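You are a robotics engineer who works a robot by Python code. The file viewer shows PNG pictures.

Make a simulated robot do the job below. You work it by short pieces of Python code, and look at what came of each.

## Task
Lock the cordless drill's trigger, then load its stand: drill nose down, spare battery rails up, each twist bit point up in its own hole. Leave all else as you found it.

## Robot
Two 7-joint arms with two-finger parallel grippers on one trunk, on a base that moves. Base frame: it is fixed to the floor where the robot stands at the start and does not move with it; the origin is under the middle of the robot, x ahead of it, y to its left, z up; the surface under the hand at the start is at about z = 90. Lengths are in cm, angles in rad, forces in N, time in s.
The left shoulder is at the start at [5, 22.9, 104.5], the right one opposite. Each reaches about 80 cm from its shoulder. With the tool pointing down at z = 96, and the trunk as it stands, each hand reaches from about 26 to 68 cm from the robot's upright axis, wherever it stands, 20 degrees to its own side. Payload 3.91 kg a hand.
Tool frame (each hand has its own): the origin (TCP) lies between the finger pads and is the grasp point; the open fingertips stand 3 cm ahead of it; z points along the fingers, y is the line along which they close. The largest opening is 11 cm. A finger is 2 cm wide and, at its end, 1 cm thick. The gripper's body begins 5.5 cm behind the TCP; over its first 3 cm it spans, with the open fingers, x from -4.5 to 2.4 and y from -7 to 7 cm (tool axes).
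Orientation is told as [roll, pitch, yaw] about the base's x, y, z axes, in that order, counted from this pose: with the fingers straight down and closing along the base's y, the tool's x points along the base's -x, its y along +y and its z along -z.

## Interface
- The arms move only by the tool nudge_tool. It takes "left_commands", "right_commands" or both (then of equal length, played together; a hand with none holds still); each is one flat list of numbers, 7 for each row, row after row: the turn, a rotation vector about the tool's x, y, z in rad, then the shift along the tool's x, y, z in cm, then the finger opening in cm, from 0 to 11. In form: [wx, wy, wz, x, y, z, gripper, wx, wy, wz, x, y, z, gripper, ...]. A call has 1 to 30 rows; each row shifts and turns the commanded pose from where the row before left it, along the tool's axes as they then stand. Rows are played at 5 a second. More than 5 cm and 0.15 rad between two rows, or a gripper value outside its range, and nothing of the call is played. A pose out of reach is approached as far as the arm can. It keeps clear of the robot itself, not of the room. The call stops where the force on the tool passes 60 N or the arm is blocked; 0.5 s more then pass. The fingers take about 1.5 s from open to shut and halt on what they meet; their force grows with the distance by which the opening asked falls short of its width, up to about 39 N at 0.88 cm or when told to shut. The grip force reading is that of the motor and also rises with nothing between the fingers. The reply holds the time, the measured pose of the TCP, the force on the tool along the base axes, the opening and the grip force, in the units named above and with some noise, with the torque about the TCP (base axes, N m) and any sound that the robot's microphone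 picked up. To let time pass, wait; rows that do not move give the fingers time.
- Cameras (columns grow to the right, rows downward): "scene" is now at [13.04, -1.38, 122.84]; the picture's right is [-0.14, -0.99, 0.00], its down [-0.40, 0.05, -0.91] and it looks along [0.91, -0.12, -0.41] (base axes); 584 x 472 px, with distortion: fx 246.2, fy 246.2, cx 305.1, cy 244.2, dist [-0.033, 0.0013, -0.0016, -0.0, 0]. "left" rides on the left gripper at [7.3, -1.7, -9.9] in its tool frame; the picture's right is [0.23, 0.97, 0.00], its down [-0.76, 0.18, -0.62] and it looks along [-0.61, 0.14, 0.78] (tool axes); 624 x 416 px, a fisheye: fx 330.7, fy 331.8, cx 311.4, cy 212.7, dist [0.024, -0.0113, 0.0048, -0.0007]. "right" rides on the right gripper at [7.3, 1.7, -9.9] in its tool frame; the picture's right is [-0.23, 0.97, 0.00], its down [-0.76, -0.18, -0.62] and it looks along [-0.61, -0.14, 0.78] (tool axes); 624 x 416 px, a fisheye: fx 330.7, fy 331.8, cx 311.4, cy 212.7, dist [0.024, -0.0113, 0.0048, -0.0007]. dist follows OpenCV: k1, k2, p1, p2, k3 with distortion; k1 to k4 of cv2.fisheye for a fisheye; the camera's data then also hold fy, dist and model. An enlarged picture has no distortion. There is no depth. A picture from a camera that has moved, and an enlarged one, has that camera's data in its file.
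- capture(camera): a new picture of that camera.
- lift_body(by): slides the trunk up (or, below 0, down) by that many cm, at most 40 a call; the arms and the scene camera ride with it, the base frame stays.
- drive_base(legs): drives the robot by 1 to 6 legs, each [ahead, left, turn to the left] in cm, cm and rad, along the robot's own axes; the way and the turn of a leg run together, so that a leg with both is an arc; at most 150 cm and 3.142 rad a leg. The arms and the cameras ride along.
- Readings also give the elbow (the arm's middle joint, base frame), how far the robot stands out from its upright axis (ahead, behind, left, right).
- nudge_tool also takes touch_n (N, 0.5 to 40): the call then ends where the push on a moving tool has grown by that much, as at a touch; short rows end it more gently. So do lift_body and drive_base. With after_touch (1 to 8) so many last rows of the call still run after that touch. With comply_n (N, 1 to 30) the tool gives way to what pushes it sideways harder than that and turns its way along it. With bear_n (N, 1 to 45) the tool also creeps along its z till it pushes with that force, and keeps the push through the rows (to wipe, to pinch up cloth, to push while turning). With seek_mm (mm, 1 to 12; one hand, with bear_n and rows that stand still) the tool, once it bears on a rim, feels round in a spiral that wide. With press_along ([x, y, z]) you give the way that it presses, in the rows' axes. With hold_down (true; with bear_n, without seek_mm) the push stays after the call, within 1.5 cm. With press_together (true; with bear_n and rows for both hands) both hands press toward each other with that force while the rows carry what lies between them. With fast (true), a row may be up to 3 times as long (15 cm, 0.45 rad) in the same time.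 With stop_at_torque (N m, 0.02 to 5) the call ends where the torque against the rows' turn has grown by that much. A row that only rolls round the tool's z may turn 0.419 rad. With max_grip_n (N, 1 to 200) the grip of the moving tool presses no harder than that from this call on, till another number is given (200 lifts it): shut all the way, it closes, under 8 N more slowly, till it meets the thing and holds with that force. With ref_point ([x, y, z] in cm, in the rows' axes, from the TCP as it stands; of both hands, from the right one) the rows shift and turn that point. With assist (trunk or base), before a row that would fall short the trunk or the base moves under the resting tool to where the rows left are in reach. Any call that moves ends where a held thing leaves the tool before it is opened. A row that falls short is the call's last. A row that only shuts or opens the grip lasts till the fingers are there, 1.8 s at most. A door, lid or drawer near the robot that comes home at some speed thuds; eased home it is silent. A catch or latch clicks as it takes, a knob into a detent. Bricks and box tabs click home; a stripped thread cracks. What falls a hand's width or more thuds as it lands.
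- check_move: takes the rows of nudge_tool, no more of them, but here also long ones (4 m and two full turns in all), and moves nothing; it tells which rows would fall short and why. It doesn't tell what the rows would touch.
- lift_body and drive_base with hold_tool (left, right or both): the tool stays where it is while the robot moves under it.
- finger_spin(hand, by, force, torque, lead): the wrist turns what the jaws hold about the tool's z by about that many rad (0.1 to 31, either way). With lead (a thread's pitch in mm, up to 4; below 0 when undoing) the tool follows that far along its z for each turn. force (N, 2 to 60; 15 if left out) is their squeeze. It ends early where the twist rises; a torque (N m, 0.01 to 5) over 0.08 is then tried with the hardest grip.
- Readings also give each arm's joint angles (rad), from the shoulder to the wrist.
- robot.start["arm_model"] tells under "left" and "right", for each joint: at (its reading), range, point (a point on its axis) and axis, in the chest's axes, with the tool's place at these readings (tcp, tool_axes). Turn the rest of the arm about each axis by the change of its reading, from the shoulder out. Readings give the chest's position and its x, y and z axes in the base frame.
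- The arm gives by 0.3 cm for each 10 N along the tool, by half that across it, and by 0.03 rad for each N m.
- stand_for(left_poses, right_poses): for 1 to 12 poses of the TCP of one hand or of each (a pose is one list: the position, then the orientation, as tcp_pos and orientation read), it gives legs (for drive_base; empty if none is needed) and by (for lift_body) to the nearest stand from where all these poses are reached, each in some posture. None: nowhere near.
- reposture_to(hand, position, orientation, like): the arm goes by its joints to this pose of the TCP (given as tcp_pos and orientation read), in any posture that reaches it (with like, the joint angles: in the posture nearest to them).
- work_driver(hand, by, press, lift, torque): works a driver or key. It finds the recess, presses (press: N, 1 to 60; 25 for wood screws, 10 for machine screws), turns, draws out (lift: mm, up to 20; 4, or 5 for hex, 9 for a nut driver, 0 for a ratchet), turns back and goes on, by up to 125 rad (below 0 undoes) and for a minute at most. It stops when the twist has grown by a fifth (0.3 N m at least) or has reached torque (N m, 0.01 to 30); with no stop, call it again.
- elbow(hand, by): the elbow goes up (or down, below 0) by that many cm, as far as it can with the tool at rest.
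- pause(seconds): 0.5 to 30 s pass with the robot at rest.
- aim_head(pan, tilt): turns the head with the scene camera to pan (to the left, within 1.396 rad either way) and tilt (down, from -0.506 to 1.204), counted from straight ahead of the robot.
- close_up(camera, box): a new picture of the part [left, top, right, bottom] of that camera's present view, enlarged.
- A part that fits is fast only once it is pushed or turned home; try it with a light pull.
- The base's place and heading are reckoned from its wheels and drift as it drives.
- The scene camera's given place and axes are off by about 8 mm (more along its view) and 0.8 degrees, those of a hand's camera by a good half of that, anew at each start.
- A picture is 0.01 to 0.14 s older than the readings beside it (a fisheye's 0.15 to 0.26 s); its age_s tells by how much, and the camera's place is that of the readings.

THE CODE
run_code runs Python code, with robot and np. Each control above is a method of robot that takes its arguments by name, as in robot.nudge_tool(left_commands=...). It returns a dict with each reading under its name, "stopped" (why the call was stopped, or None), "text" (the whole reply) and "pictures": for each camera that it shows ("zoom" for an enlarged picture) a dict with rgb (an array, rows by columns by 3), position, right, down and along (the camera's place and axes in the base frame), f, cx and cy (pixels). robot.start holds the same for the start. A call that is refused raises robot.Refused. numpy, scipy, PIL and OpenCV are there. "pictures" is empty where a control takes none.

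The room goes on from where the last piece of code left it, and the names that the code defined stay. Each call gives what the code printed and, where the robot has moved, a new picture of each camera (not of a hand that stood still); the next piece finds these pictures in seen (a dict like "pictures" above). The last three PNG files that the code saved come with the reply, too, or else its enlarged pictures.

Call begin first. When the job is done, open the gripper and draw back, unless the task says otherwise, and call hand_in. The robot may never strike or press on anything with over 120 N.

Request:
begin()

```text
The code runs in /workdir/runs/start0.
t: 0.0
left_tcp_pos: [50.28, 25.72, 122.63]
left_orientation: [0.0, -0.002, 0.002]
left_ft_force: [0.4, 0.0, -0.2]
left_torque: [-0.03, 0.02, -0.03]
left_grip_width: 10.99
left_gripper_force: 0.0
left_joint angles: [2.491, 0.307, -2.32, 0.703, -0.737, 2.011, -2.892]
left_elbow: [24.35, 30.88, 127.67]
right_tcp_pos: [37.4, -18.55, 127.63]
right_orientation: [0.002, 0.0, 0.001]
right_ft_force: [-0.5, 0.2, -0.2]
right_torque: [-0.01, -0.01, -0.03]
right_grip_width: 10.98
right_gripper_force: 0.1
right_joint angles: [2.847, 0.36, -2.283, 1.15, 2.635, -2.011, 0.59]
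right_elbow: [15.2, -32.53, 132.84]
trunk travel left (down, up): [-26.5, 23.8]
robot x, y, heading: [0.31, 0.11, -0.003]
stands out: [54.8, 29.5, 37.8, 39.9]
chest position: [-0.11, -0.02, 104.48]
chest axes: [[1.0, 0.0, 0.0], [0.0, 1.0, 0.0], [0.0, 0.0, 1.0]]
head pan, tilt: [-0.136, 0.417]
at 0 s; pictures: scene, right, left
```

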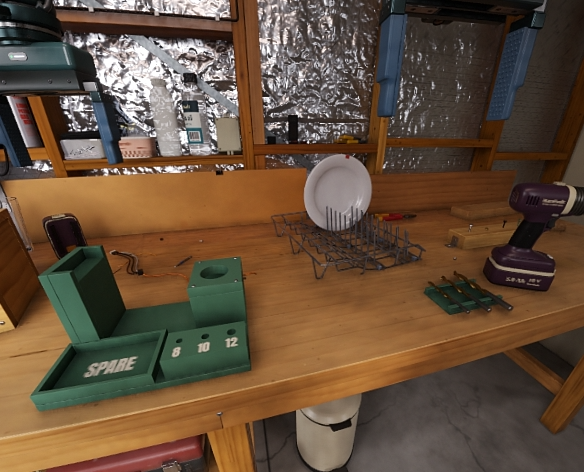

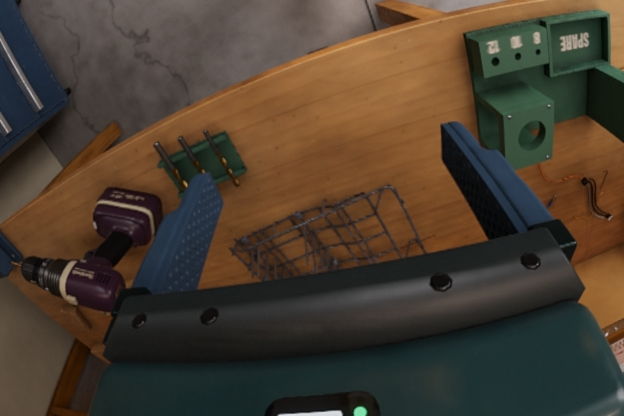

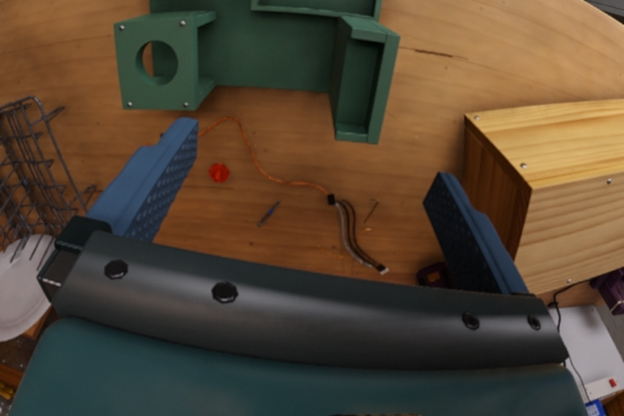

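```python
import json
print(robot.start.keys())
for k,v in robot.start.items():
    if k not in('pictures','text'): print(k, v)
for c,p in robot.start['pictures'].items():
    print(c,{k:v for k,v in p.items() if k!='rgb'})
from PIL import Image
def save(p,name): Image.fromarray(p['rgb']).save(name)
z1=robot.close_up(camera='scene',box=[464,170,584,310]); save(z1['pictures']['zoom'],'z1.png')
z2=robot.close_up(camera='scene',box=[10,200,270,420]); save(z2['pictures']['zoom'],'z2.png')
z3=robot.close_up(camera='scene',box=[410,250,530,330]); save(z3['pictures']['zoom'],'z3.png')
print(z1['text']); print({k:v for k,v in z1['pictures']['zoom'].items() if k!='rgb'}, z1['pictures']['zoom']['rgb'].shape)
```

```text
dict_keys(['stopped', 'text', 't', 'left_tcp_pos', 'left_orientation', 'left_ft_force', 'left_torque', 'left_grip_width', 'left_gripper_force', 'left_joint angles', 'left_elbow', 'right_tcp_pos', 'right_orientation', 'right_ft_force', 'right_torque', 'right_grip_width', 'right_gripper_force', 'right_joint angles', 'right_elbow', 'trunk travel left (down, up)', 'robot x, y, heading', 'stands out', 'chest position', 'chest axes', 'head pan, tilt', 'pictures', 'arm_model'])
stopped None
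t 0.0
left_tcp_pos [50.28, 25.72, 122.63]
left_orientation [0.0, -0.002, 0.002]
left_ft_force [0.4, 0.0, -0.2]
left_torque [-0.03, 0.02, -0.03]
left_grip_width 10.99
left_gripper_force 0.0
left_joint angles [2.491, 0.307, -2.32, 0.703, -0.737, 2.011, -2.892]
left_elbow [24.35, 30.88, 127.67]
right_tcp_pos [37.4, -18.55, 127.63]
right_orientation [0.002, 0.0, 0.001]
right_ft_force [-0.5, 0.2, -0.2]
right_torque [-0.01, -0.01, -0.03]
right_grip_width 10.98
right_gripper_force 0.1
right_joint angles [2.847, 0.36, -2.283, 1.15, 2.635, -2.011, 0.59]
right_elbow [15.2, -32.53, 132.84]
trunk travel left (down, up) [-26.5, 23.8]
robot x, y, heading [0.31, 0.11, -0.003]
stands out [54.8, 29.5, 37.8, 39.9]
chest position [-0.11, -0.02, 104.48]
chest axes [[1.0, 0.0, 0.0], [0.0, 1.0, 0.0], [0.0, 0.0, 1.0]]
head pan, tilt [-0.136, 0.417]
arm_model {'left': {'at': [2.49093, 0.3077, -2.31884, 0.70407, -0.73601, 2.00992, -2.89253], 'range': [[-1.15192, 2.96706], [-0.40143, 2.56563], [-2.56563, 2.56563], [0.03491, 2.51327], [-2.86234, 2.86234], [-2.00713, 2.00713], [-3.00197, 3.00197]], 'point': [[5.0, 16.46, 0.0], [5.0, 22.9, 0.0], [10.37, 25.72, 7.05], [24.25, 30.89, 23.04], [32.39, 30.22, 28.46], [50.29, 25.7, 37.15], [50.29, 25.7, 31.65]], 'axis': [[0.0, -1.0, 0.0], [-0.7957, 0.0, 0.6057], [-0.5773, -0.3028, -0.7583], [0.4585, 0.6482, -0.6079], [-0.8774, 0.2214, -0.4256], [0.245, 0.9695, -0.0006], [-0.0003, 0.0007, 1.0]], 'slides': [False, False, False, False, False, False, False], 'tcp': [50.29, 25.69, 18.15], 'tool_axes': [[-1.0, -0.0015, -0.0003], [-0.0015, 1.0, -0.0007], [0.0003, -0.0007, -1.0]]}, 'right': {'at': [2.84716, 0.36024, -2.28341, 1.14982, 2.63492, -2.00992, 0.58975], 'range': [[-1.15192, 2.96706], [-0.40143, 2.56563], [-2.56563, 2.56563], [0.03491, 2.51327], [-2.86234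, 2.86234], [-2.00713, 2.00713], [-3.00197, 3.00197]], 'point': [[5.0, -16.46, 0.0], [5.0, -22.9, 0.0], [7.53, -26.18, 8.33], [14.82, -32.41, 27.89], [21.97, -28.81, 33.56], [37.33, -18.56, 42.25], [37.32, -18.56, 36.75]], 'axis': [[0.0, -1.0, 0.0], [0.957, 0.0, -0.2902], [0.2716, -0.3524, 0.8956], [-0.6572, 0.6119, 0.4401], [0.7527, 0.5022, 0.4258], [0.5555, -0.8315, -0.0012], [-0.0002, 0.0013, -1.0]], 'slides': [False, False, False, False, False, False, False], 'tcp': [37.32, -18.54, 23.25], 'tool_axes': [[-1.0, 0.0007, 0.0002], [0.0007, 1.0, 0.0013], [-0.0002, 0.0013, -1.0]]}}
scene {'position': array([ 13.04,  -1.38, 122.84]), 'right': array([-0.1355, -0.9908,  0.    ]), 'down': array([-0.4014,  0.0549, -0.9143]), 'along': array([ 0.9058, -0.1239, -0.4051]), 'f': 246.2, 'cx': 305.1, 'cy': 244.2, 'fy': 246.2, 'dist': array([-0.033 ,  0.0013, -0.0016, -0.    ,  0.    ]), 'model': 'radial', 'age_s': 0.034}
right {'position': array([ 29.97, -16.86, 137.56]), 'right': array([0.2279, 0.9737, 0.0024]), 'down': array([ 0.7618, -0.1799,  0.6225]), 'along': array([ 0.6065, -0.14  , -0.7826]), 'f': 330.7, 'cx': 311.4, 'cy': 212.7, 'fy': 331.8, 'dist': array([ 0.024 , -0.0113,  0.0048, -0.0007]), 'model': 'fisheye', 'age_s': 0.209}
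left {'position': array([ 42.96,  23.93, 132.49]), 'right': array([-0.2286,  0.9735, -0.0013]), 'down': array([0.7612, 0.1795, 0.6232]), 'along': array([ 0.6069,  0.1414, -0.7821]), 'f': 330.7, 'cx': 311.4, 'cy': 212.7, 'fy': 331.8, 'dist': array([ 0.024 , -0.0113,  0.0048, -0.0007]), 'model': 'fisheye', 'age_s': 0.192}
3.23 times; it has an f, cx and cy of its own
{'position': array([ 13.04,  -1.38, 122.84]), 'right': array([-0.1355, -0.9908,  0.    ]), 'down': array([-0.4014,  0.0549, -0.9143]), 'along': array([ 0.9058, -0.1239, -0.4051]), 'f': 796.3, 'cx': -442.1, 'cy': 249.3, 'age_s': 0.044} (475, 584, 3)
at 0 s; pictures: z1.png, z2.png, z3.png
```

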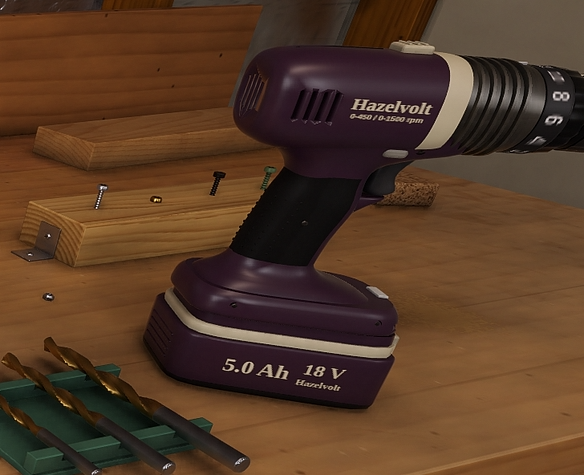

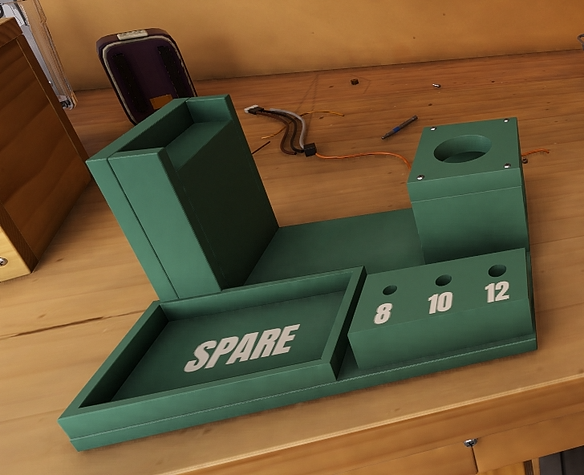

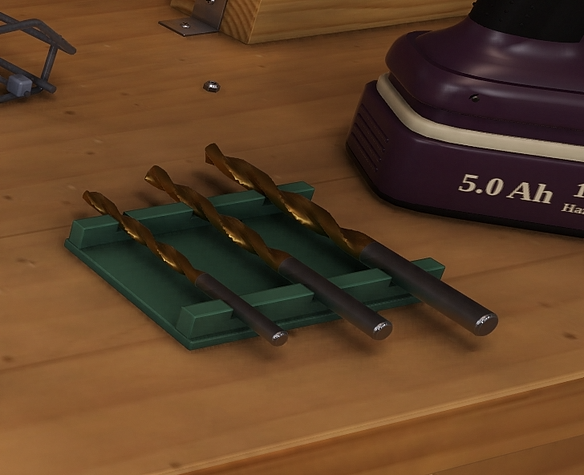

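```python
import cv2, time
from scipy.spatial.transform import Rotation as Rot
R0=np.diag([-1.,1,-1])
S={'r':robot.start}
def upd(r):
    S['r']=r
    return r
def o2R(o): return Rot.from_euler('xyz',o).as_matrix()@R0
def R2o(R): return Rot.from_matrix(R@R0.T).as_euler('xyz')
def ray(p,u,v):
    fx=p['f']; fy=p.get('fy',fx)
    K=np.array([[fx,0,p['cx']],[0,fy,p['cy']],[0,0,1.]])
    pt=np.array([[[u,v]]],float)
    if 'dist' in p and p.get('model')=='fisheye':
        xd=(u-p['cx'])/fx; yd=(v-p['cy'])/fy; td=np.hypot(xd,yd); k=p['dist']; t=td
        for i in range(20):
            t=td/(1+k[0]*t**2+k[1]*t**4+k[2]*t**6+k[3]*t**8)
        s=np.sin(t)/max(td,1e-9)
        d=xd*s*p['right']+yd*s*p['down']+np.cos(t)*p['along']
    else:
        if 'dist' in p: x,y=cv2.undistortPoints(pt,K,np.array(p['dist']))[0,0]
        else: x,y=(u-p['cx'])/fx,(v-p['cy'])/fy
        d=x*p['right']+y*p['down']+p['along']
    return np.array(p['position'],float), d/np.linalg.norm(d)
def onz(p,u,v,z):
    o,d=ray(p,u,v); return o+d*(z-o[2])/d[2]
def proj(p,P):
    P=np.array(P,float)-p['position']; c=np.array([P@p['right'],P@p['down'],P@p['along']])
    fx=p['f']; fy=p.get('fy',fx)
    if 'dist' in p and p.get('model')=='fisheye':
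        r=np.hypot(c[0],c[1]); t=np.arctan2(r,c[2]); k=p['dist']; td=t*(1+k[0]*t**2+k[1]*t**4+k[2]*t**6+k[3]*t**8)
        return np.array([p['cx']+fx*td*c[0]/max(r,1e-9),p['cy']+fy*td*c[1]/max(r,1e-9)])
    x,y=c[0]/c[2],c[1]/c[2]
    if 'dist' in p:
        k1,k2,p1,p2,k3=p['dist']; r2=x*x+y*y; g=1+k1*r2+k2*r2**2+k3*r2**3
        x,y=x*g+2*p1*x*y+p2*(r2+2*x*x), y*g+p1*(r2+2*y*y)+2*p2*x*y
    return np.array([p['cx']+fx*x,p['cy']+fy*y])
def tri(*obs):
    A=np.zeros((3,3));b=np.zeros(3);rs=[]
    for p,u,v in obs:
        o,d=ray(p,u,v); M=np.eye(3)-np.outer(d,d); A+=M;b+=M@o; rs.append((o,M))
    X=np.linalg.solve(A,b)
    return X,[round(float(np.linalg.norm(M@(X-o))),2) for o,M in rs]
PIC={}
def cap(cam,name=None):
    p=robot.capture(camera=cam)['pictures'][cam]
    if name: PIC[name]=p; save(p,name+'.png')
    return p
def zoom(cam,box,name):
    p=robot.close_up(camera=cam,box=[int(b) for b in box])['pictures']['zoom']; PIC[name]=p; save(p,name+'.png'); return p
np.set_printoptions(precision=3,suppress=True)
PIC['s0']=robot.start['pictures']['scene'];PIC['r0']=robot.start['pictures']['right'];PIC['l0']=robot.start['pictures']['left']
PIC['z1']=z1['pictures']['zoom'];PIC['z2']=z2['pictures']['zoom'];PIC['z3']=z3['pictures']['zoom']
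r=upd(robot.aim_head(pan=-0.85,tilt=0.45)); cap('scene','sR')
r=upd(robot.aim_head(pan=0.7,tilt=0.5)); cap('scene','sL')
r=upd(robot.aim_head(pan=0,tilt=1.0)); cap('scene','sD')
print(r['text'])
s=PIC['s0']
for n,(u,v) in dict(standFL=(38,411),standFR=(251,370),edge1=(0,440),edge2=(584,303),batt=(65,258),drillb1=(484,277),drillb2=(548,293),tray=(448,315)).items(): print(n,onz(s,u,v,90))
```

```text
t: 5.4
left_tcp_pos: [50.28, 25.72, 122.63]
left_orientation: [0.0, -0.002, 0.002]
left_ft_force: [0.1, 0.7, 0.6]
left_torque: [-0.01, 0.0, -0.03]
left_grip_width: 10.99
left_gripper_force: 0.1
left_joint angles: [2.491, 0.307, -2.32, 0.703, -0.737, 2.011, -2.892]
left_elbow: [24.35, 30.88, 127.67]
right_tcp_pos: [37.4, -18.55, 127.62]
right_orientation: [0.002, 0.0, 0.001]
right_ft_force: [-0.6, -0.6, 0.6]
right_torque: [-0.07, -0.01, -0.01]
right_grip_width: 10.98
right_gripper_force: 0.1
right_joint angles: [2.847, 0.36, -2.283, 1.15, 2.635, -2.011, 0.59]
right_elbow: [15.2, -32.53, 132.84]
trunk travel left (down, up): [-26.5, 23.8]
robot x, y, heading: [0.31, 0.11, -0.003]
stands out: [54.8, 29.5, 37.8, 39.9]
chest position: [-0.11, -0.02, 104.48]
chest axes: [[1.0, 0.0, 0.0], [0.0, 1.0, 0.0], [0.0, 0.0, 1.0]]
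head pan, tilt: [0.0, 1.0]
standFL [36.81  31.209 90.   ]
standFR [40.262  3.289 90.   ]
edge1 [33.31  33.052 90.   ]
edge2 [ 46.231 -67.81   90.   ]
batt [85.81  61.359 90.   ]
drillb1 [ 59.541 -54.046  90.   ]
drillb2 [ 50.825 -63.548  90.   ]
tray [ 47.629 -35.147  90.   ]
at 5 s; pictures: scene, sR.png, sL.png, sD.png
```

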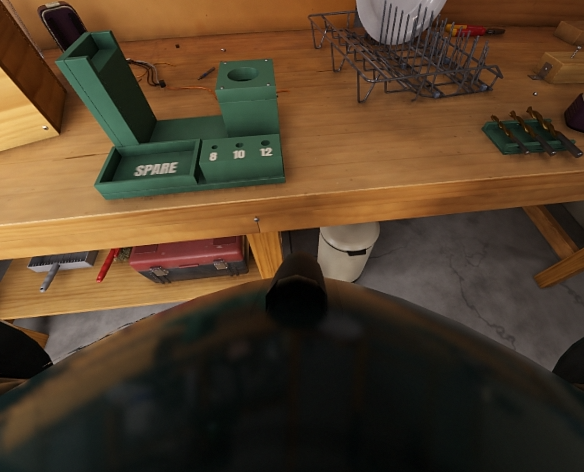

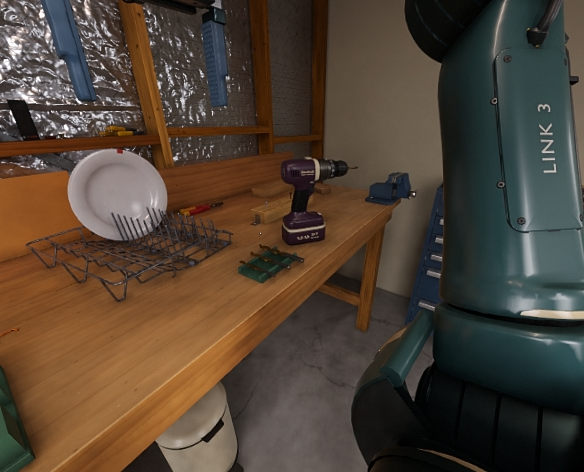

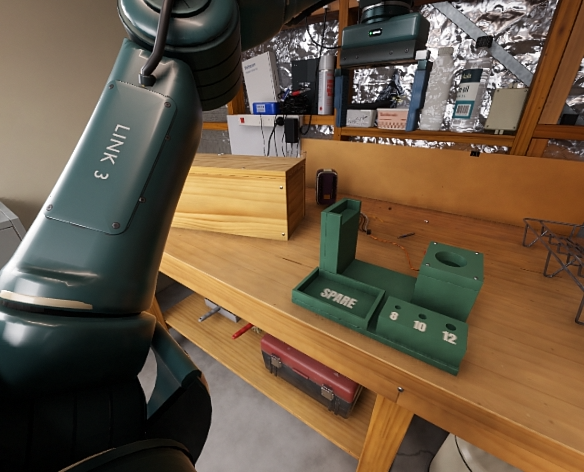

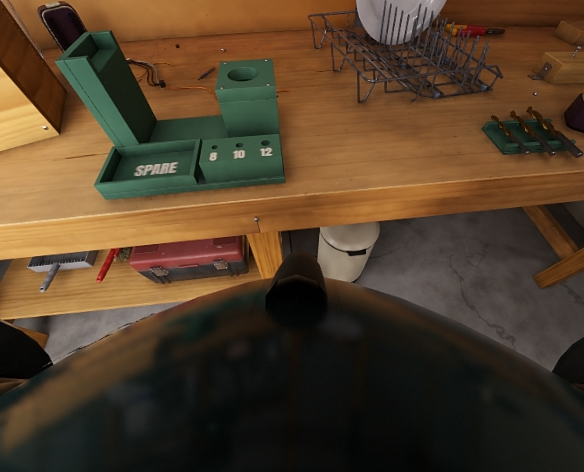

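```python
upd(robot.aim_head(pan=0.6,tilt=0.35)); p=cap('scene'); PIC['sL2']=p
c=proj(p,[80,56,95]); print(c)
zoom('scene',[c[0]-50,c[1]-40,c[0]+50,c[1]+40],'zb')
upd(robot.aim_head(pan=-0.85,tilt=0.45))
zoom('scene',[260,145,380,255],'zd')
zoom('scene',[280,150,362,216],'zd2')
```

```text
[297.867 237.749]
at 9 s; pictures: scene, zb.png, zd.png, zd2.png
```

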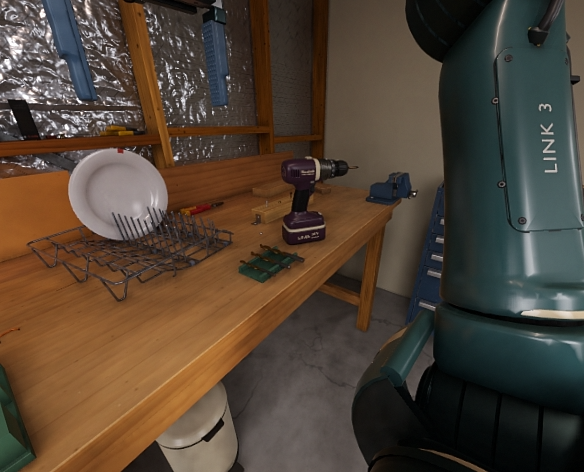

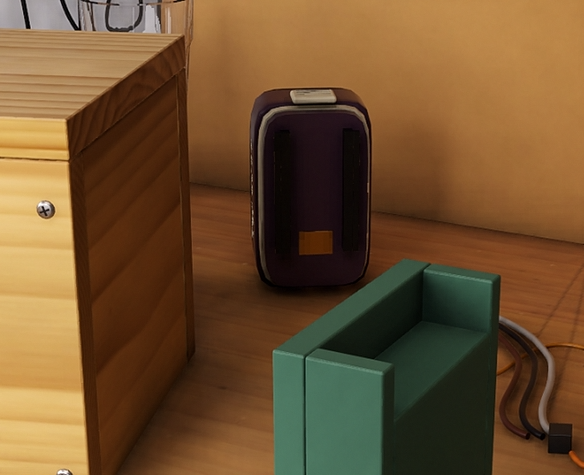

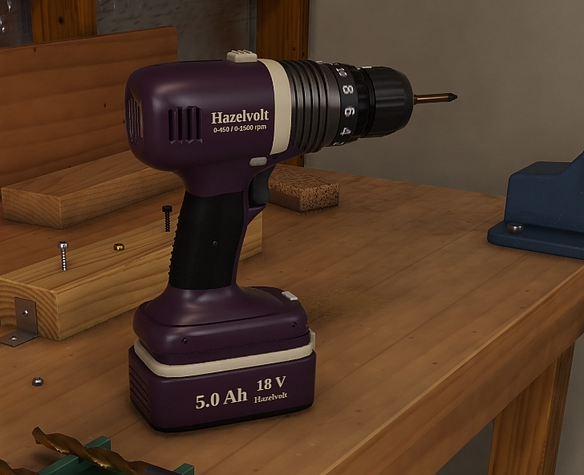

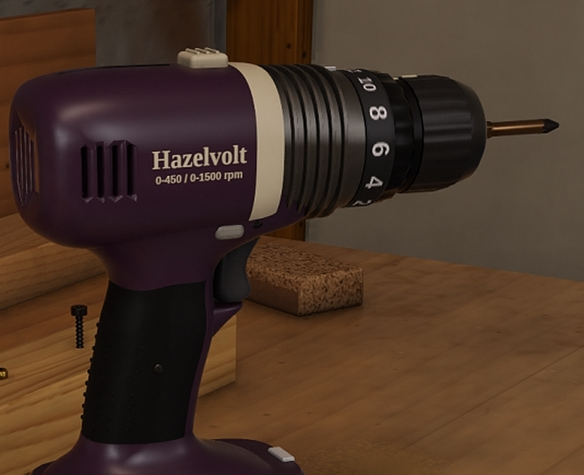

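```python
def pose(h):
    r=S['r']; return np.array(r[h+'_tcp_pos'],float), o2R(r[h+'_orientation'])
G={'left':11.0,'right':11.0}
def mkrows(p0,Ra,p1,Rb,g,step=3.0,astep=0.1,n=None):
    rv=Rot.from_matrix(Ra.T@Rb).as_rotvec(); d=np.array(p1,float)-p0
    if n is None: n=max(1,int(np.ceil(np.linalg.norm(d)/step-1e-9)),int(np.ceil(np.linalg.norm(rv)/astep-1e-9)))
    rows=[];Rc=Ra.copy(); dR=Rot.from_rotvec(rv/n).as_matrix()
    for i in range(n):
        rows.append(list(rv/n)+list(Rc.T@(d/n))+[g]); Rc=Rc@dR
    return rows
def flat(rows): return [float(x) for r in rows for x in r]
def st(h):
    r=S['r']; print(h,'pos',r[h+'_tcp_pos'],'ori',r[h+'_orientation'],'F',r[h+'_ft_force'],'T',r[h+'_torque'],'w',r[h+'_grip_width'],'gf',r[h+'_gripper_force'],'\n   q',r[h+'_joint angles'],'el',r[h+'_elbow'],'stopped',r['stopped'],'chest',r['chest position'])
def extra(r):
    keys=('t:','left_','right_','trunk travel','robot x','stands out','chest ','head pan')
    ls=[l for l in r['text'].split('\n') if not l.startswith(keys)]
    if ls: print('  >>',' | '.join(ls))
def play(h,rows,**kw):
    for i in range(0,len(rows),30):
        r=upd(robot.nudge_tool(**{h+'_commands':flat(rows[i:i+30])},**kw)); extra(r)
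        if r['stopped']: break
    return r
def move(h,p=None,R=None,g=None,step=3.0,astep=0.1,q=False,hold=0,**kw):
    p0,Ra=pose(h)
    if p is None: p=p0
    if R is None: R=Ra
    if g is not None: G[h]=g
    rows=mkrows(p0,Ra,p,R,G[h],step,astep)+[[0]*6+[G[h]]]*hold
    r=play(h,rows,**kw)
    if not q: st(h)
    return r
def rel(h,d,**kw): return move(h,pose(h)[0]+np.array(d,float),**kw)
def grip(h,g,q=False,**kw):
    G[h]=g; r=play(h,[[0]*6+[g]]*3,**kw)
    if not q: st(h)
    return r
def chk(h,*wps):
    p0,Ra=pose(h); rows=[]
    for p,R in wps:
        rows+=mkrows(p0,Ra,p,R,G[h],n=1); p0,Ra=np.array(p,float),R
    r=robot.check_move(**{h+'_commands':flat(rows)}); print(r['text']); return r
def Rzx(z,x):
    z=np.array(z,float); z/=np.linalg.norm(z); x=np.array(x,float); x=x-z*(x@z); x/=np.linalg.norm(x)
    return np.column_stack([x,np.cross(z,x),z])
def Rz(a): return Rot.from_euler('z',a).as_matrix()
def Rax(ax,a): ax=np.array(ax,float); return Rot.from_rotvec(ax/np.linalg.norm(ax)*a).as_matrix()
r0=PIC['r0'];l0=PIC['l0'];z2=PIC['z2'];zd=PIC['zd']
print('hole',tri((z2,462,150),(l0,157,63),(r0,533,136)))
print('screws',tri((z2,432,128),(l0,186,105),(r0,549,134)),tri((z2,505,122),(l0,130,104)),tri((z2,419,178),(l0,183,23),(r0,548,105)),tri((z2,508,165),(l0,124,28),(r0,507,116)))
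print('bitholes',tri((z2,390,290),(r0,537,53)),tri((z2,443,281),(r0,517,57)),tri((z2,497,271),(r0,495,61)))
print('drill tip',tri((zd,458,96),(r0,8,264)))
print('chuck tip',tri((zd,413,100),(r0,24,268)))
print('battery corners',onz(zd,160,434,90),onz(zd,312,410,90),onz(zd,130,400,90))
print('spare',onz(PIC['zb'],262,291,90),onz(PIC['zb'],365,289,90))
print('box',onz(PIC['zb'],194,358,90), onz(PIC['sL'],288,240,90))
```

```text
hole (array([ 52.643,   9.885, 100.422]), [0.29, 0.18, 0.14])
screws (array([ 55.01 ,  13.351, 100.801]), [1.07, 1.61, 2.27]) (array([ 57.753,   6.669, 100.361]), [0.17, 0.17]) (array([ 48.268,  12.262, 100.385]), [0.37, 0.27, 0.25]) (array([ 49.292,   5.531, 100.236]), [0.49, 0.37, 0.29])
bitholes (array([41.967, 13.17 , 95.505]), [0.05, 0.05]) (array([42.41 ,  9.649, 95.449]), [0.04, 0.04]) (array([42.673,  5.829, 95.677]), [0.02, 0.02])
drill tip (array([ 49.68 , -77.324, 110.532]), [0.58, 0.58])
chuck tip (array([ 51.175, -73.427, 110.485]), [0.75, 0.75])
battery corners [ 56.865 -54.039  90.   ] [ 51.333 -64.22   90.   ] [ 62.593 -56.651  90.   ]
spare [82.312 60.634 90.   ] [86.51  55.183 90.   ]
box [71.031 57.092 90.   ] [54.254 49.268 90.   ]
at 9 s; pictures: none, as the robot has not moved
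```

```python
r=upd(robot.drive_base(legs=[[-3,0,0.127],[0,-58,0]])); print(r['text'])
upd(robot.aim_head(pan=-0.1,tilt=0.45))
```

```text
t: 15.1
left_tcp_pos: [51.13, -26.81, 122.59]
left_orientation: [0.001, 0.0, 0.12]
left_ft_force: [-0.3, -0.2, -0.1]
left_torque: [0.02, -0.02, -0.01]
left_grip_width: 10.99
left_gripper_force: 0.1
left_joint angles: [2.491, 0.307, -2.32, 0.703, -0.737, 2.011, -2.892]
left_elbow: [24.64, -24.82, 127.45]
right_tcp_pos: [43.31, -72.13, 127.73]
right_orientation: [0.002, -0.001, 0.117]
right_ft_force: [0.9, -0.2, -0.1]
right_torque: [-0.01, 0.01, -0.02]
right_grip_width: 10.98
right_gripper_force: 0.1
right_joint angles: [2.847, 0.36, -2.283, 1.15, 2.635, -2.011, 0.59]
right_elbow: [22.7, -88.62, 132.41]
trunk travel left (down, up): [-26.5, 23.8]
robot x, y, heading: [4.25, -58.06, 0.115]
stands out: [54.8, 29.5, 37.7, 39.9]
chest position: [4.06, -58.12, 104.54]
chest axes: [[0.9931, 0.1173, 0.0], [-0.1173, 0.9931, 0.0004], [0.0, -0.0004, 1.0]]
head pan, tilt: [-0.848, 0.452]
at 17 s; pictures: scene, right, left
```

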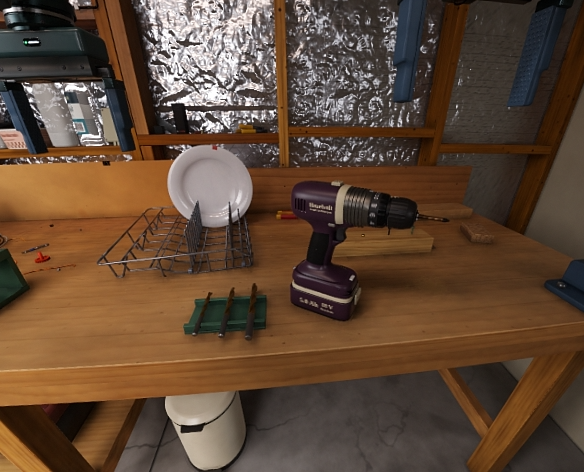

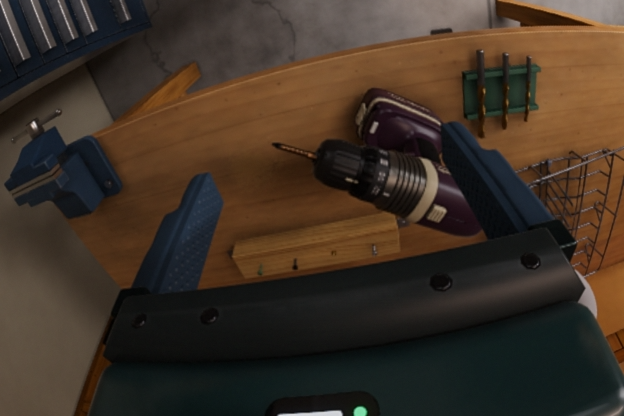

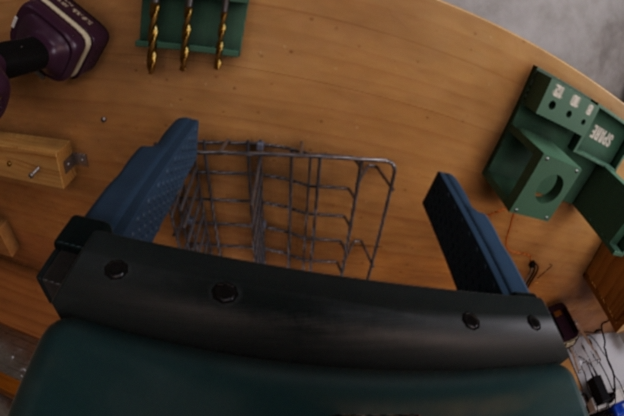

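```python
PIC['s1']=seen['scene'];PIC['r1']=seen['right'];PIC['l1']=seen['left']
zoom('scene',[275,170,465,330],'d1')
zoom('right',[260,70,500,250],'d1r')
zoom('scene',[172,270,278,350],'b1')
```

```text
at 17 s; pictures: d1.png, d1r.png, b1.png
```

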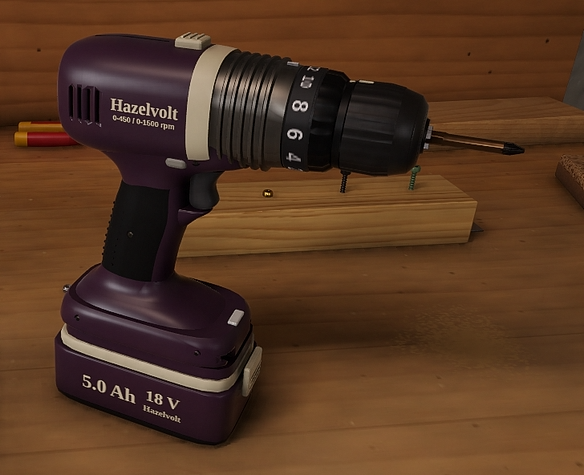

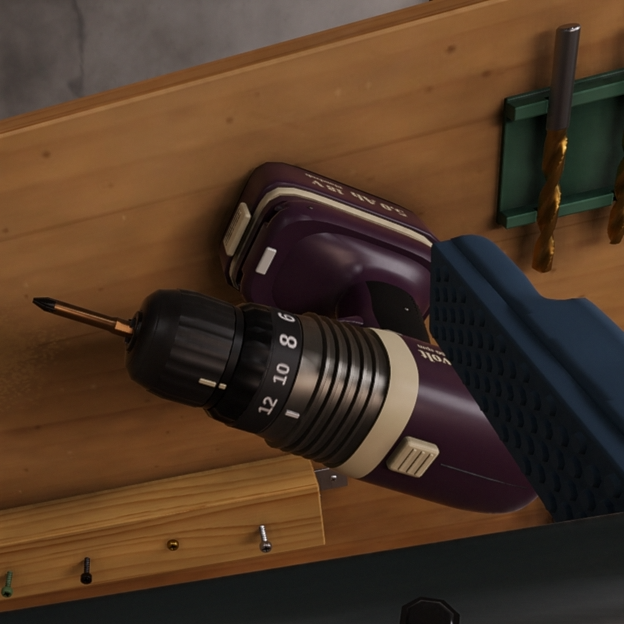

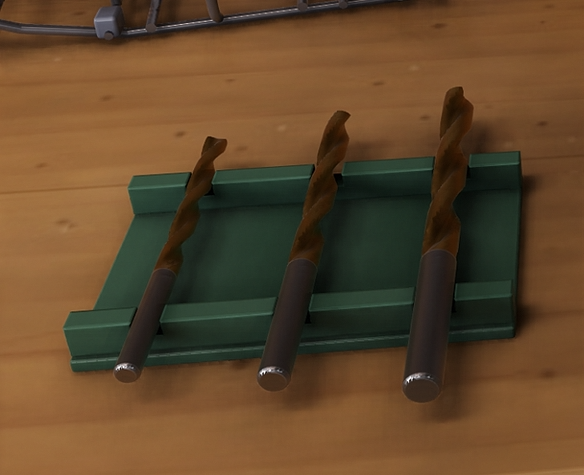

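```python
d1=PIC['d1'];d1r=PIC['d1r'];b1=PIC['b1']
print('tip',tri((d1,524,150),(d1r,33,301),(zd,458,96)), tri((d1,524,150),(d1r,33,301)))
print('gear',tri((d1,193,36),(d1r,413,458),(zd,241,52)),tri((d1,193,36),(d1r,413,458)))
print('led',tri((d1,235,317),(d1r,266,261),(zd,290,295)),tri((d1,235,317),(d1r,266,261)))
print('screw',tri((d1,130,233),(d1r,408,309),(zd,215,243)),tri((d1,130,233),(d1r,408,309)))
print('slider',tri((d1,176,163),(zd,258,161)))
print('mark',tri((d1,366,82),(d1r,212,383)))
print('bit12',tri((b1,421,387),(d1r,569,27)),tri((b1,455,88),(d1r,542,270)))
AM=robot.start['arm_model']
def fk(h,q,all=False):
    m=AM[h]; T=np.eye(4); pts=[];axs=[]
    for i in range(7):
        a=np.array(m['axis'][i]); a/=np.linalg.norm(a); p=np.array(m['point'][i])
        pts.append(T[:3,:3]@p+T[:3,3]); axs.append(T[:3,:3]@a)
        Rr=Rot.from_rotvec(a*(q[i]-m['at'][i])).as_matrix(); Ti=np.eye(4); Ti[:3,:3]=Rr; Ti[:3,3]=p-Rr@p; T=T@Ti
    P=T[:3,:3]@np.array(m['tcp'])+T[:3,3]; R=T[:3,:3]@np.array(m['tool_axes']).T
    return (P,R,np.array(pts),np.array(axs)) if all else (P,R)
def chest():
    r=S['r']; return np.array(r['chest position']),np.array(r['chest axes']).T
def ik(h,P,R,q0,C=None,it=150):
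    c,A=C if C is not None else chest()
    Pl=A.T@(np.array(P)-c); Rl=A.T@R; q=np.array(q0,float); rg=np.array(AM[h]['range'])
    for k in range(it):
        p,Rr,pts,axs=fk(h,q,True)
        e=np.r_[(Pl-p)/30,Rot.from_matrix(Rl@Rr.T).as_rotvec()]
        if np.linalg.norm(e)<1e-3: break
        J=np.vstack([np.cross(axs,p-pts).T/30,axs.T])
        for _ in range(3):
            dq=J.T@np.linalg.solve(J@J.T+2e-3*np.eye(6),e)
            bad=((q<=rg[:,0]+0.03)&(dq<0))|((q>=rg[:,1]-0.03)&(dq>0))
            if not bad.any(): break
            J[:,bad]=0
        dq*=min(1,0.3/max(np.abs(dq).max(),1e-9)); q=np.clip(q+dq,rg[:,0]+0.03,rg[:,1]-0.03)
    return q,np.linalg.norm(e),(A@pts.T).T+c
def iks(h,P,R,C=None,n=25,show=6):
    rg=np.array(AM[h]['range']); out=[]; rng=np.random.default_rng(0)
    for i in range(n):
        q,e,pts=ik(h,P,R,rng.uniform(rg[:,0],rg[:,1]),C,80)
        if e<2e-3: out.append((np.minimum(q-rg[:,0],rg[:,1]-q).min(),q,pts))
    out.sort(key=lambda t:-t[0])
    for m,q,pts in out[:show]: print('  m %.2f'%m,q.round(2),'el',pts[3].round(0),'wr',pts[5].round(0))
    if not out: print('  none')
    return out
for h in('left','right'):
    P,R=fk(h,S['r'][h+'_joint angles']); c,A=chest(); print(A@P+c,S['r'][h+'_tcp_pos'],R2o(A@R))
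```

```text
tip (array([ 48.574, -76.492, 111.006]), [0.22, 0.16, 0.08]) (array([ 48.53 , -76.498, 110.997]), [0.19, 0.19])
gear (array([ 55.853, -61.806, 114.532]), [0.24, 0.31, 0.36]) (array([ 55.269, -61.956, 114.715]), [0.02, 0.02])
led (array([ 54.205, -65.226,  97.878]), [0.18, 0.15, 0.18]) (array([ 53.896, -65.271,  98.137]), [0.07, 0.07])
screw (array([ 55.47 , -58.661, 102.898]), [0.25, 0.23, 0.23]) (array([ 54.982, -58.816, 103.266]), [0.08, 0.08])
slider (array([ 54.322, -61.321, 107.999]), [0.06, 0.06])
mark (array([ 51.582, -69.842, 113.371]), [0.23, 0.23])
bit12 (array([ 45.088, -48.239,  92.401]), [0.04, 0.04]) (array([ 58.991, -46.555,  93.035]), [0.16, 0.16])
[ 50.98  -26.655 122.701] [51.12, -26.77, 122.58] [0.001 0.    0.121]
[ 43.275 -72.129 127.785] [43.3, -72.09, 127.73] [0.001 0.001 0.117]
at 17 s; pictures: none, as the robot has not moved
```

```python
a=np.array([-0.42,-0.907,0]);a/=np.linalg.norm(a)
Rg=Rzx([0,0,-1],-a); print(R2o(Rg))
Pg=np.array([55.5,-61.9,112.3])+a*(-0.5)
chk('right',(Pg+[0,0,11],Rzx([0,0,-1],Rz(1.0)@-a)),(Pg+[0,0,11],Rg),(Pg,Rg))
print('horizontal grip')
for hd in (0.12,0.5):
    print(hd); iks('right',[54,-70,103],Rzx([np.cos(hd),np.sin(hd),0],[0,0,1]))
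```

```text
[ 0.     0.    -2.004]
right hand would fall short: row 1, 2 (row 1: joint 3, 5, 6 at its end (1 is at the shoulder); short by 1.3 cm and 0.087 rad; another posture of the arm reaches the last pose; with assist the robot looks for a place from which the rows are in reach)
horizontal grip
0.12
  m 0.08 [ 0.52  0.48 -0.49  2.44 -0.21 -1.34 -2.45] el [ 29. -92.  81.] wr [ 35. -72. 103.]
  m 0.04 [ 0.28 -0.31 -0.11  2.44 -0.2  -1.15  2.96] el [ 21. -70.  77.] wr [ 35. -72. 103.]
  m 0.04 [ 0.28 -0.36 -0.09  2.44 -0.2  -1.14  2.9 ] el [ 20. -68.  77.] wr [ 35. -72. 103.]
  m 0.03 [ 0.28 -0.3  -0.11  2.44 -0.2  -1.15  2.97] el [ 21. -70.  77.] wr [ 35. -72. 103.]
  m 0.03 [ 0.34  0.01 -0.23  2.44 -0.23 -1.22 -2.97] el [ 24. -79.  76.] wr [ 35. -72. 103.]
  m 0.03 [-0.73  2.54  0.59  2.44  0.1  -1.45 -0.83] el [ 32. -95. 123.] wr [ 35. -72. 103.]
0.5
  m 0.11 [-0.55  2.4   0.29  2.41  2.71  0.99  2.54] el [ 28. -99. 123.] wr [ 37. -79. 103.]
  m 0.11 [ 0.35  0.4  -0.09  2.41 -2.68  1.04  0.2 ] el [ 25. -91.  78.] wr [ 37. -79. 103.]
  m 0.11 [ 0.42  0.73 -0.28  2.41  0.36 -0.9  -2.56] el [ 25. -99.  84.] wr [ 37. -79. 103.]
  m 0.11 [-0.6   2.29  0.37  2.41 -0.4  -0.95 -0.72] el [  28. -101.  121.] wr [ 37. -79. 103.]
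  m 0.11 [ 0.52  0.91 -0.43  2.41  0.27 -0.84 -2.32] el [  26. -103.   88.] wr [ 37. -79. 103.]
  m 0.06 [ 0.35  0.    0.08  2.41  0.49 -1.23  2.94] el [ 24. -79.  76.] wr [ 37. -79. 103.]
at 17 s; pictures: scene
```

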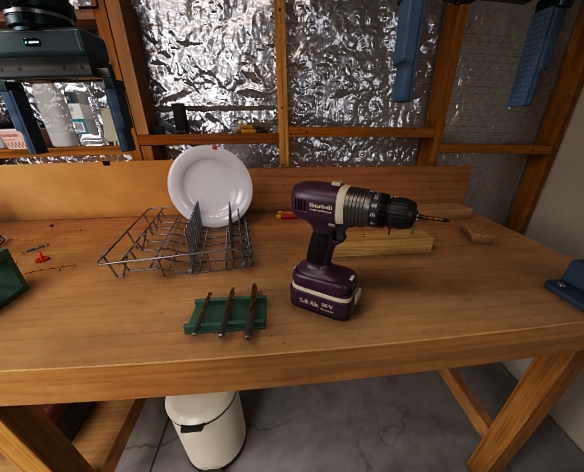

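```python
r=upd(robot.lift_body(by=20)); st('right'); st('left')
r=chk('right',(Pg+[0,0,11],Rzx([0,0,-1],Rz(1.0)@-a)),(Pg+[0,0,11],Rg),(Pg,Rg))
if 'short' not in r['text']:
    move('right',Pg+[0,0,11],Rg)
upd(robot.aim_head(pan=-0.1,tilt=0.7))
```

```text
right pos [43.31, -72.11, 147.71] ori [0.002, -0.001, 0.117] F [-0.3, -0.7, 0.0] T [-0.02, 0.01, -0.03] w 10.98 gf 0.1 
   q [2.847, 0.361, -2.281, 1.15, 2.634, -2.011, 0.59] el [22.32, -88.61, 152.52] stopped None chest [4.01, -58.08, 124.41]
left pos [50.97, -26.74, 142.6] ori [-0.001, 0.0, 0.12] F [0.0, 1.2, 1.1] T [0.0, 0.01, -0.01] w 10.99 gf 0.1 
   q [2.492, 0.309, -2.321, 0.707, -0.735, 2.009, -2.892] el [24.69, -24.74, 147.67] stopped None chest [4.01, -58.08, 124.41]
every row is in reach
  >> right joints allow a turn about the tool's z of: [0.175, -6.109]
right pos [55.49, -61.49, 123.04] ori [-0.003, -0.007, -2.006] F [-1.2, 0.0, 0.5] T [0.01, -0.02, 0.02] w 10.98 gf 0.0 
   q [2.327, 0.241, -2.231, 1.304, 2.395, -1.449, 2.876] el [35.28, -83.63, 144.52] stopped None chest [4.09, -58.06, 124.64]
at 26 s; pictures: scene, right, left
```

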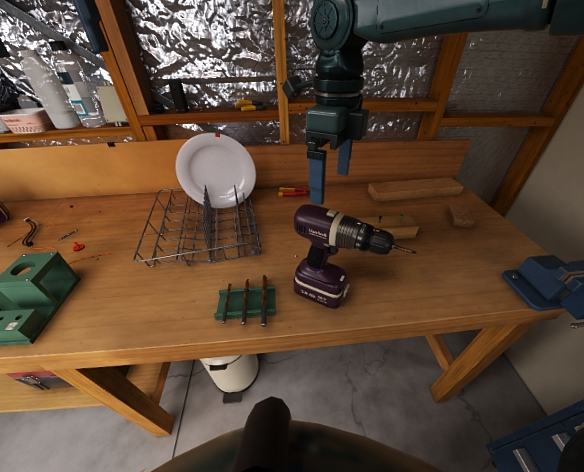

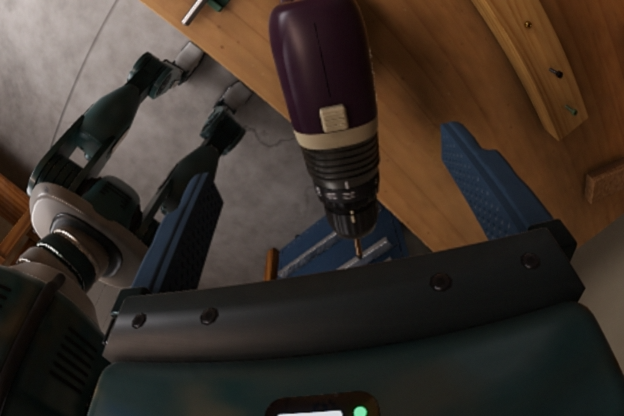

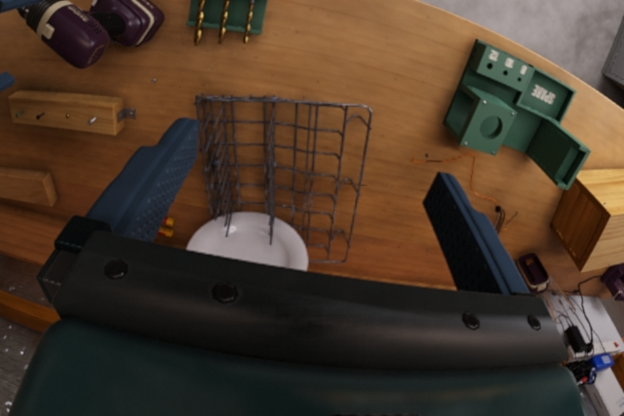

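```python
p=seen['right'];PIC['r2']=p
print(onz(p,333,118,114.6),onz(p,358,256,111),onz(p,347,185,113.8),onz(p,326,35,114.2))
print(tri((p,333,118),(d1r,413,458)),tri((p,358,257),(d1r,33,301)))
zoom('right',[230,0,440,270],'t1')
```

```text
[ 56.386 -62.354 114.6  ] [ 49.432 -76.45  111.   ] [ 54.063 -67.289 113.8  ] [ 58.981 -58.247 114.2  ]
(array([ 56.048, -62.079, 114.234]), [0.48, 0.48]) (array([ 49.054, -76.645, 110.594]), [0.28, 0.28])
at 26 s; pictures: t1.png
```

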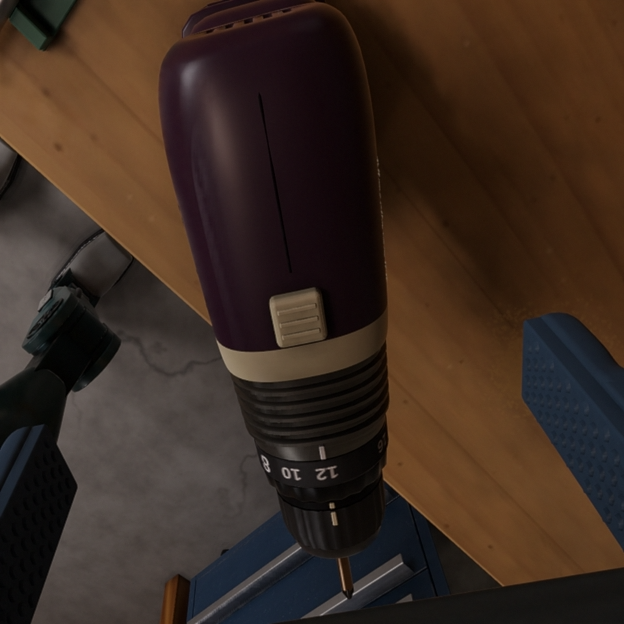

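```python
a=np.array([-0.44,-0.9,0]);a/=np.linalg.norm(a)
Rg=Rzx([0,0,-1],-a)
Pg=np.array([56.1,-62.1,112.2])+a*(-0.6)
move('right',Pg+[0,0,8],Rg,q=True)
move('right',Pg,Rg,touch_n=8)
grip('right',0,max_grip_n=200)
```

```text
>> right joints allow a turn about the tool's z of: [0.175, -6.109]
  >> right joints allow a turn about the tool's z of: [0.175, -6.109]
right pos [56.46, -61.31, 112.39] ori [0.0, 0.005, -2.028] F [-0.5, -0.1, 0.7] T [-0.03, -0.01, 0.03] w 10.98 gf 0.0 
   q [2.175, 0.25, -2.299, 1.415, 2.286, -1.206, 2.953] el [37.93, -83.42, 140.43] stopped None chest [4.1, -58.08, 124.64]
  >> right joints allow a turn about the tool's z of: [0.175, -6.109]
right pos [56.31, -61.3, 112.31] ori [0.003, 0.008, -2.029] F [0.6, 0.2, 0.6] T [-0.01, -0.02, 0.0] w 6.19 gf 38.8 
   q [2.178, 0.25, -2.299, 1.424, 2.281, -1.197, 2.96] el [37.92, -83.45, 140.73] stopped None chest [4.09, -58.07, 124.64]
at 32 s; pictures: scene, right
```

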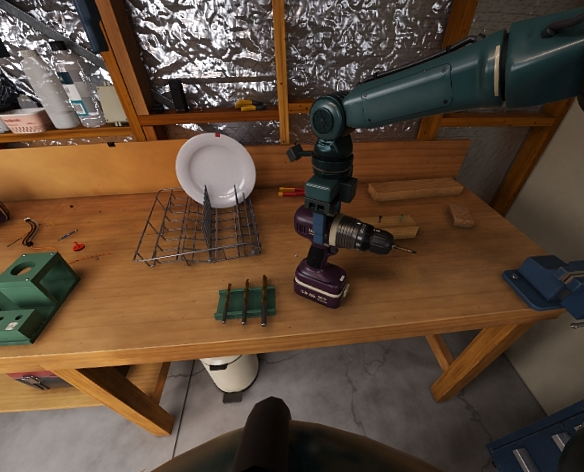

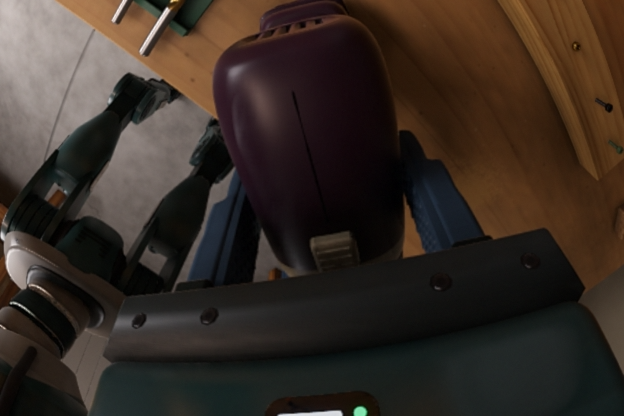

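```python
rel('right',[0,0,3],step=0.7)
r=upd(robot.pause(seconds=1.0)); st('right')
```

```text
>> right joints allow a turn about the tool's z of: [0.175, -6.109]
right pos [56.56, -61.66, 115.44] ori [0.0, 0.002, -2.027] F [0.6, 0.4, -19.0] T [-0.18, 0.11, 0.03] w 6.19 gf 39.1 
   q [2.225, 0.253, -2.281, 1.393, 2.318, -1.272, 2.932] el [37.37, -83.41, 141.7] stopped None chest [4.17, -58.06, 124.5]
right pos [56.56, -61.53, 115.36] ori [0.0, 0.002, -2.027] F [-0.9, 0.1, -18.5] T [-0.17, 0.08, 0.0] w 6.19 gf 39.1 
   q [2.225, 0.253, -2.283, 1.393, 2.316, -1.271, 2.932] el [37.25, -83.41, 141.66] stopped None chest [4.18, -58.06, 124.5]
at 35 s; pictures: scene, right
```

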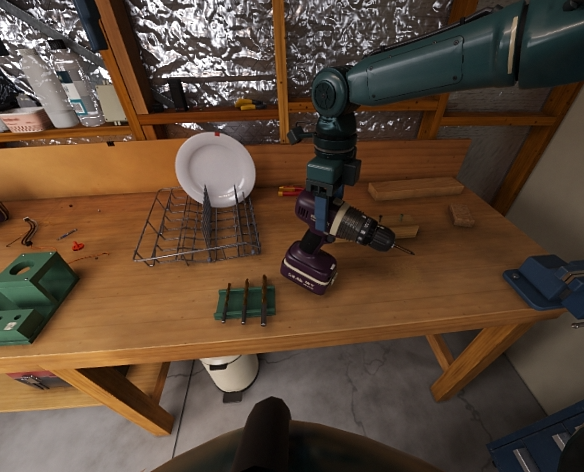

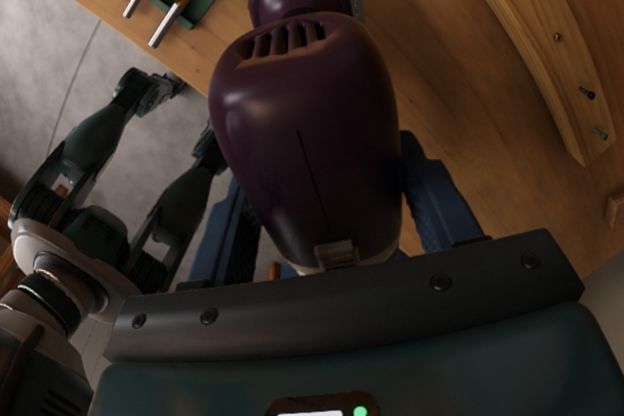

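```python
zoom('scene',[270,160,430,305],'d2')
P,R=pose('right'); print(P,R)
r=upd(robot.pause(seconds=3.0)); st('right')
zoom('scene',[270,160,430,305],'d2b')
```

```text
[ 56.56 -61.53 115.36] [[ 0.441  0.898  0.001]
 [ 0.898 -0.441  0.002]
 [ 0.002 -0.    -1.   ]]
right pos [56.56, -61.53, 115.35] ori [0.0, 0.002, -2.027] F [-0.5, -1.4, -18.4] T [-0.14, 0.08, 0.0] w 6.19 gf 38.6 
   q [2.225, 0.253, -2.283, 1.393, 2.316, -1.271, 2.932] el [37.25, -83.41, 141.66] stopped None chest [4.18, -58.06, 124.5]
at 39 s; pictures: scene, d2.png, d2b.png
```

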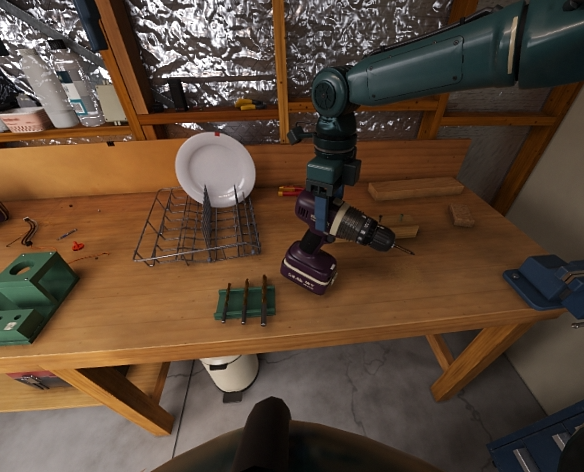

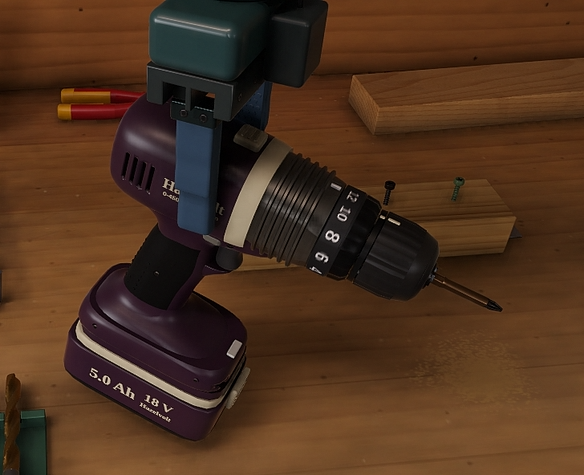

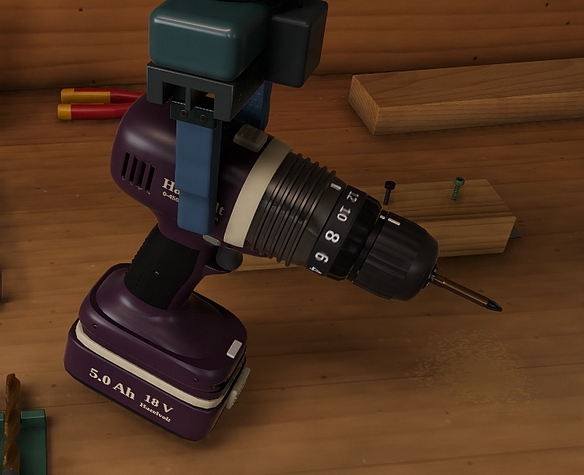

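```python
def onplane(p,u,v,P0,n):
    o,d=ray(p,u,v); n=np.array(n,float); return o+d*((np.array(P0)-o)@n)/(d@n)
nl=np.cross([0,0,1],a)  # drill's left
O=np.array([56.3,-61.4,0])
def ah(p,u,v,lat=0):
    X=onplane(p,u,v,O+nl*lat,nl); return np.array([(X-O)@a,X[2]])
F1=dict(tip=(524,150,0),chuckend=(430,135,0),gear=(193,36,0),led=(235,317,0),screw=(130,233,-1.6),slider=(176,163,-2.2),rear=(57,80,0),
 hrear_top=(121,183,0),hrear_mid=(108,228,0),hrear_bot=(102,265,0),hfront_mid=(185,228,0),hfront_bot=(176,268,0),trig=(218,195,0),bfront=(218,446,-3.6),brear=(58,392,-3.6),button=(255,368,0),
 chuck0=(348,125,0),collar=(300,115,-2.8),cream=(200,105,-3))
for k,(u,v,l) in F1.items(): print(k,ah(d1,u,v,l))
d2=PIC['d2']
F2=dict(tip=(501,310,0),gear=(251,135,0),led=(234,348,0),screw=(157,272,-1.6),slider=(211,240,-2.2))
A_=np.array([ah(d1,*F1[k]) for k in F2]);B_=np.array([ah(d2,*F2[k]) for k in F2]); print(B_)
Ac=A_-A_.mean(0);Bc=B_-B_.mean(0)
th=np.arctan2((Ac[:,0]*Bc[:,1]-Ac[:,1]*Bc[:,0]).sum(),(Ac*Bc).sum()); print('tilt',th,np.degrees(th))
```

```text
tip [ 17.196 110.859]
chuckend [ 13.143 110.95 ]
gear [  0.73  114.558]
led [ 4.486 97.808]
screw [ -1.991 102.835]
slider [  0.948 108.092]
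rear [ -7.754 111.143]
hrear_top [ -3.388 105.236]
hrear_mid [ -4.258 101.945]
hrear_bot [-4.68  99.122]
hfront_mid [  0.916 103.12 ]
hfront_bot [  0.481 100.234]
trig [  2.798 105.676]
bfront [ 5.136 90.706]
brear [-6.192 90.656]
button [ 6.064 94.483]
chuck0 [  9.295 110.877]
collar [  7.378 111.921]
cream [  2.381 111.786]
[[ 16.995 110.222]
 [  1.749 117.114]
 [  2.038 100.356]
 [ -3.191 106.438]
 [  0.64  110.837]]
tilt -0.20726850439085462 -11.875610527584742
at 39 s; pictures: none, as the robot has not moved
```

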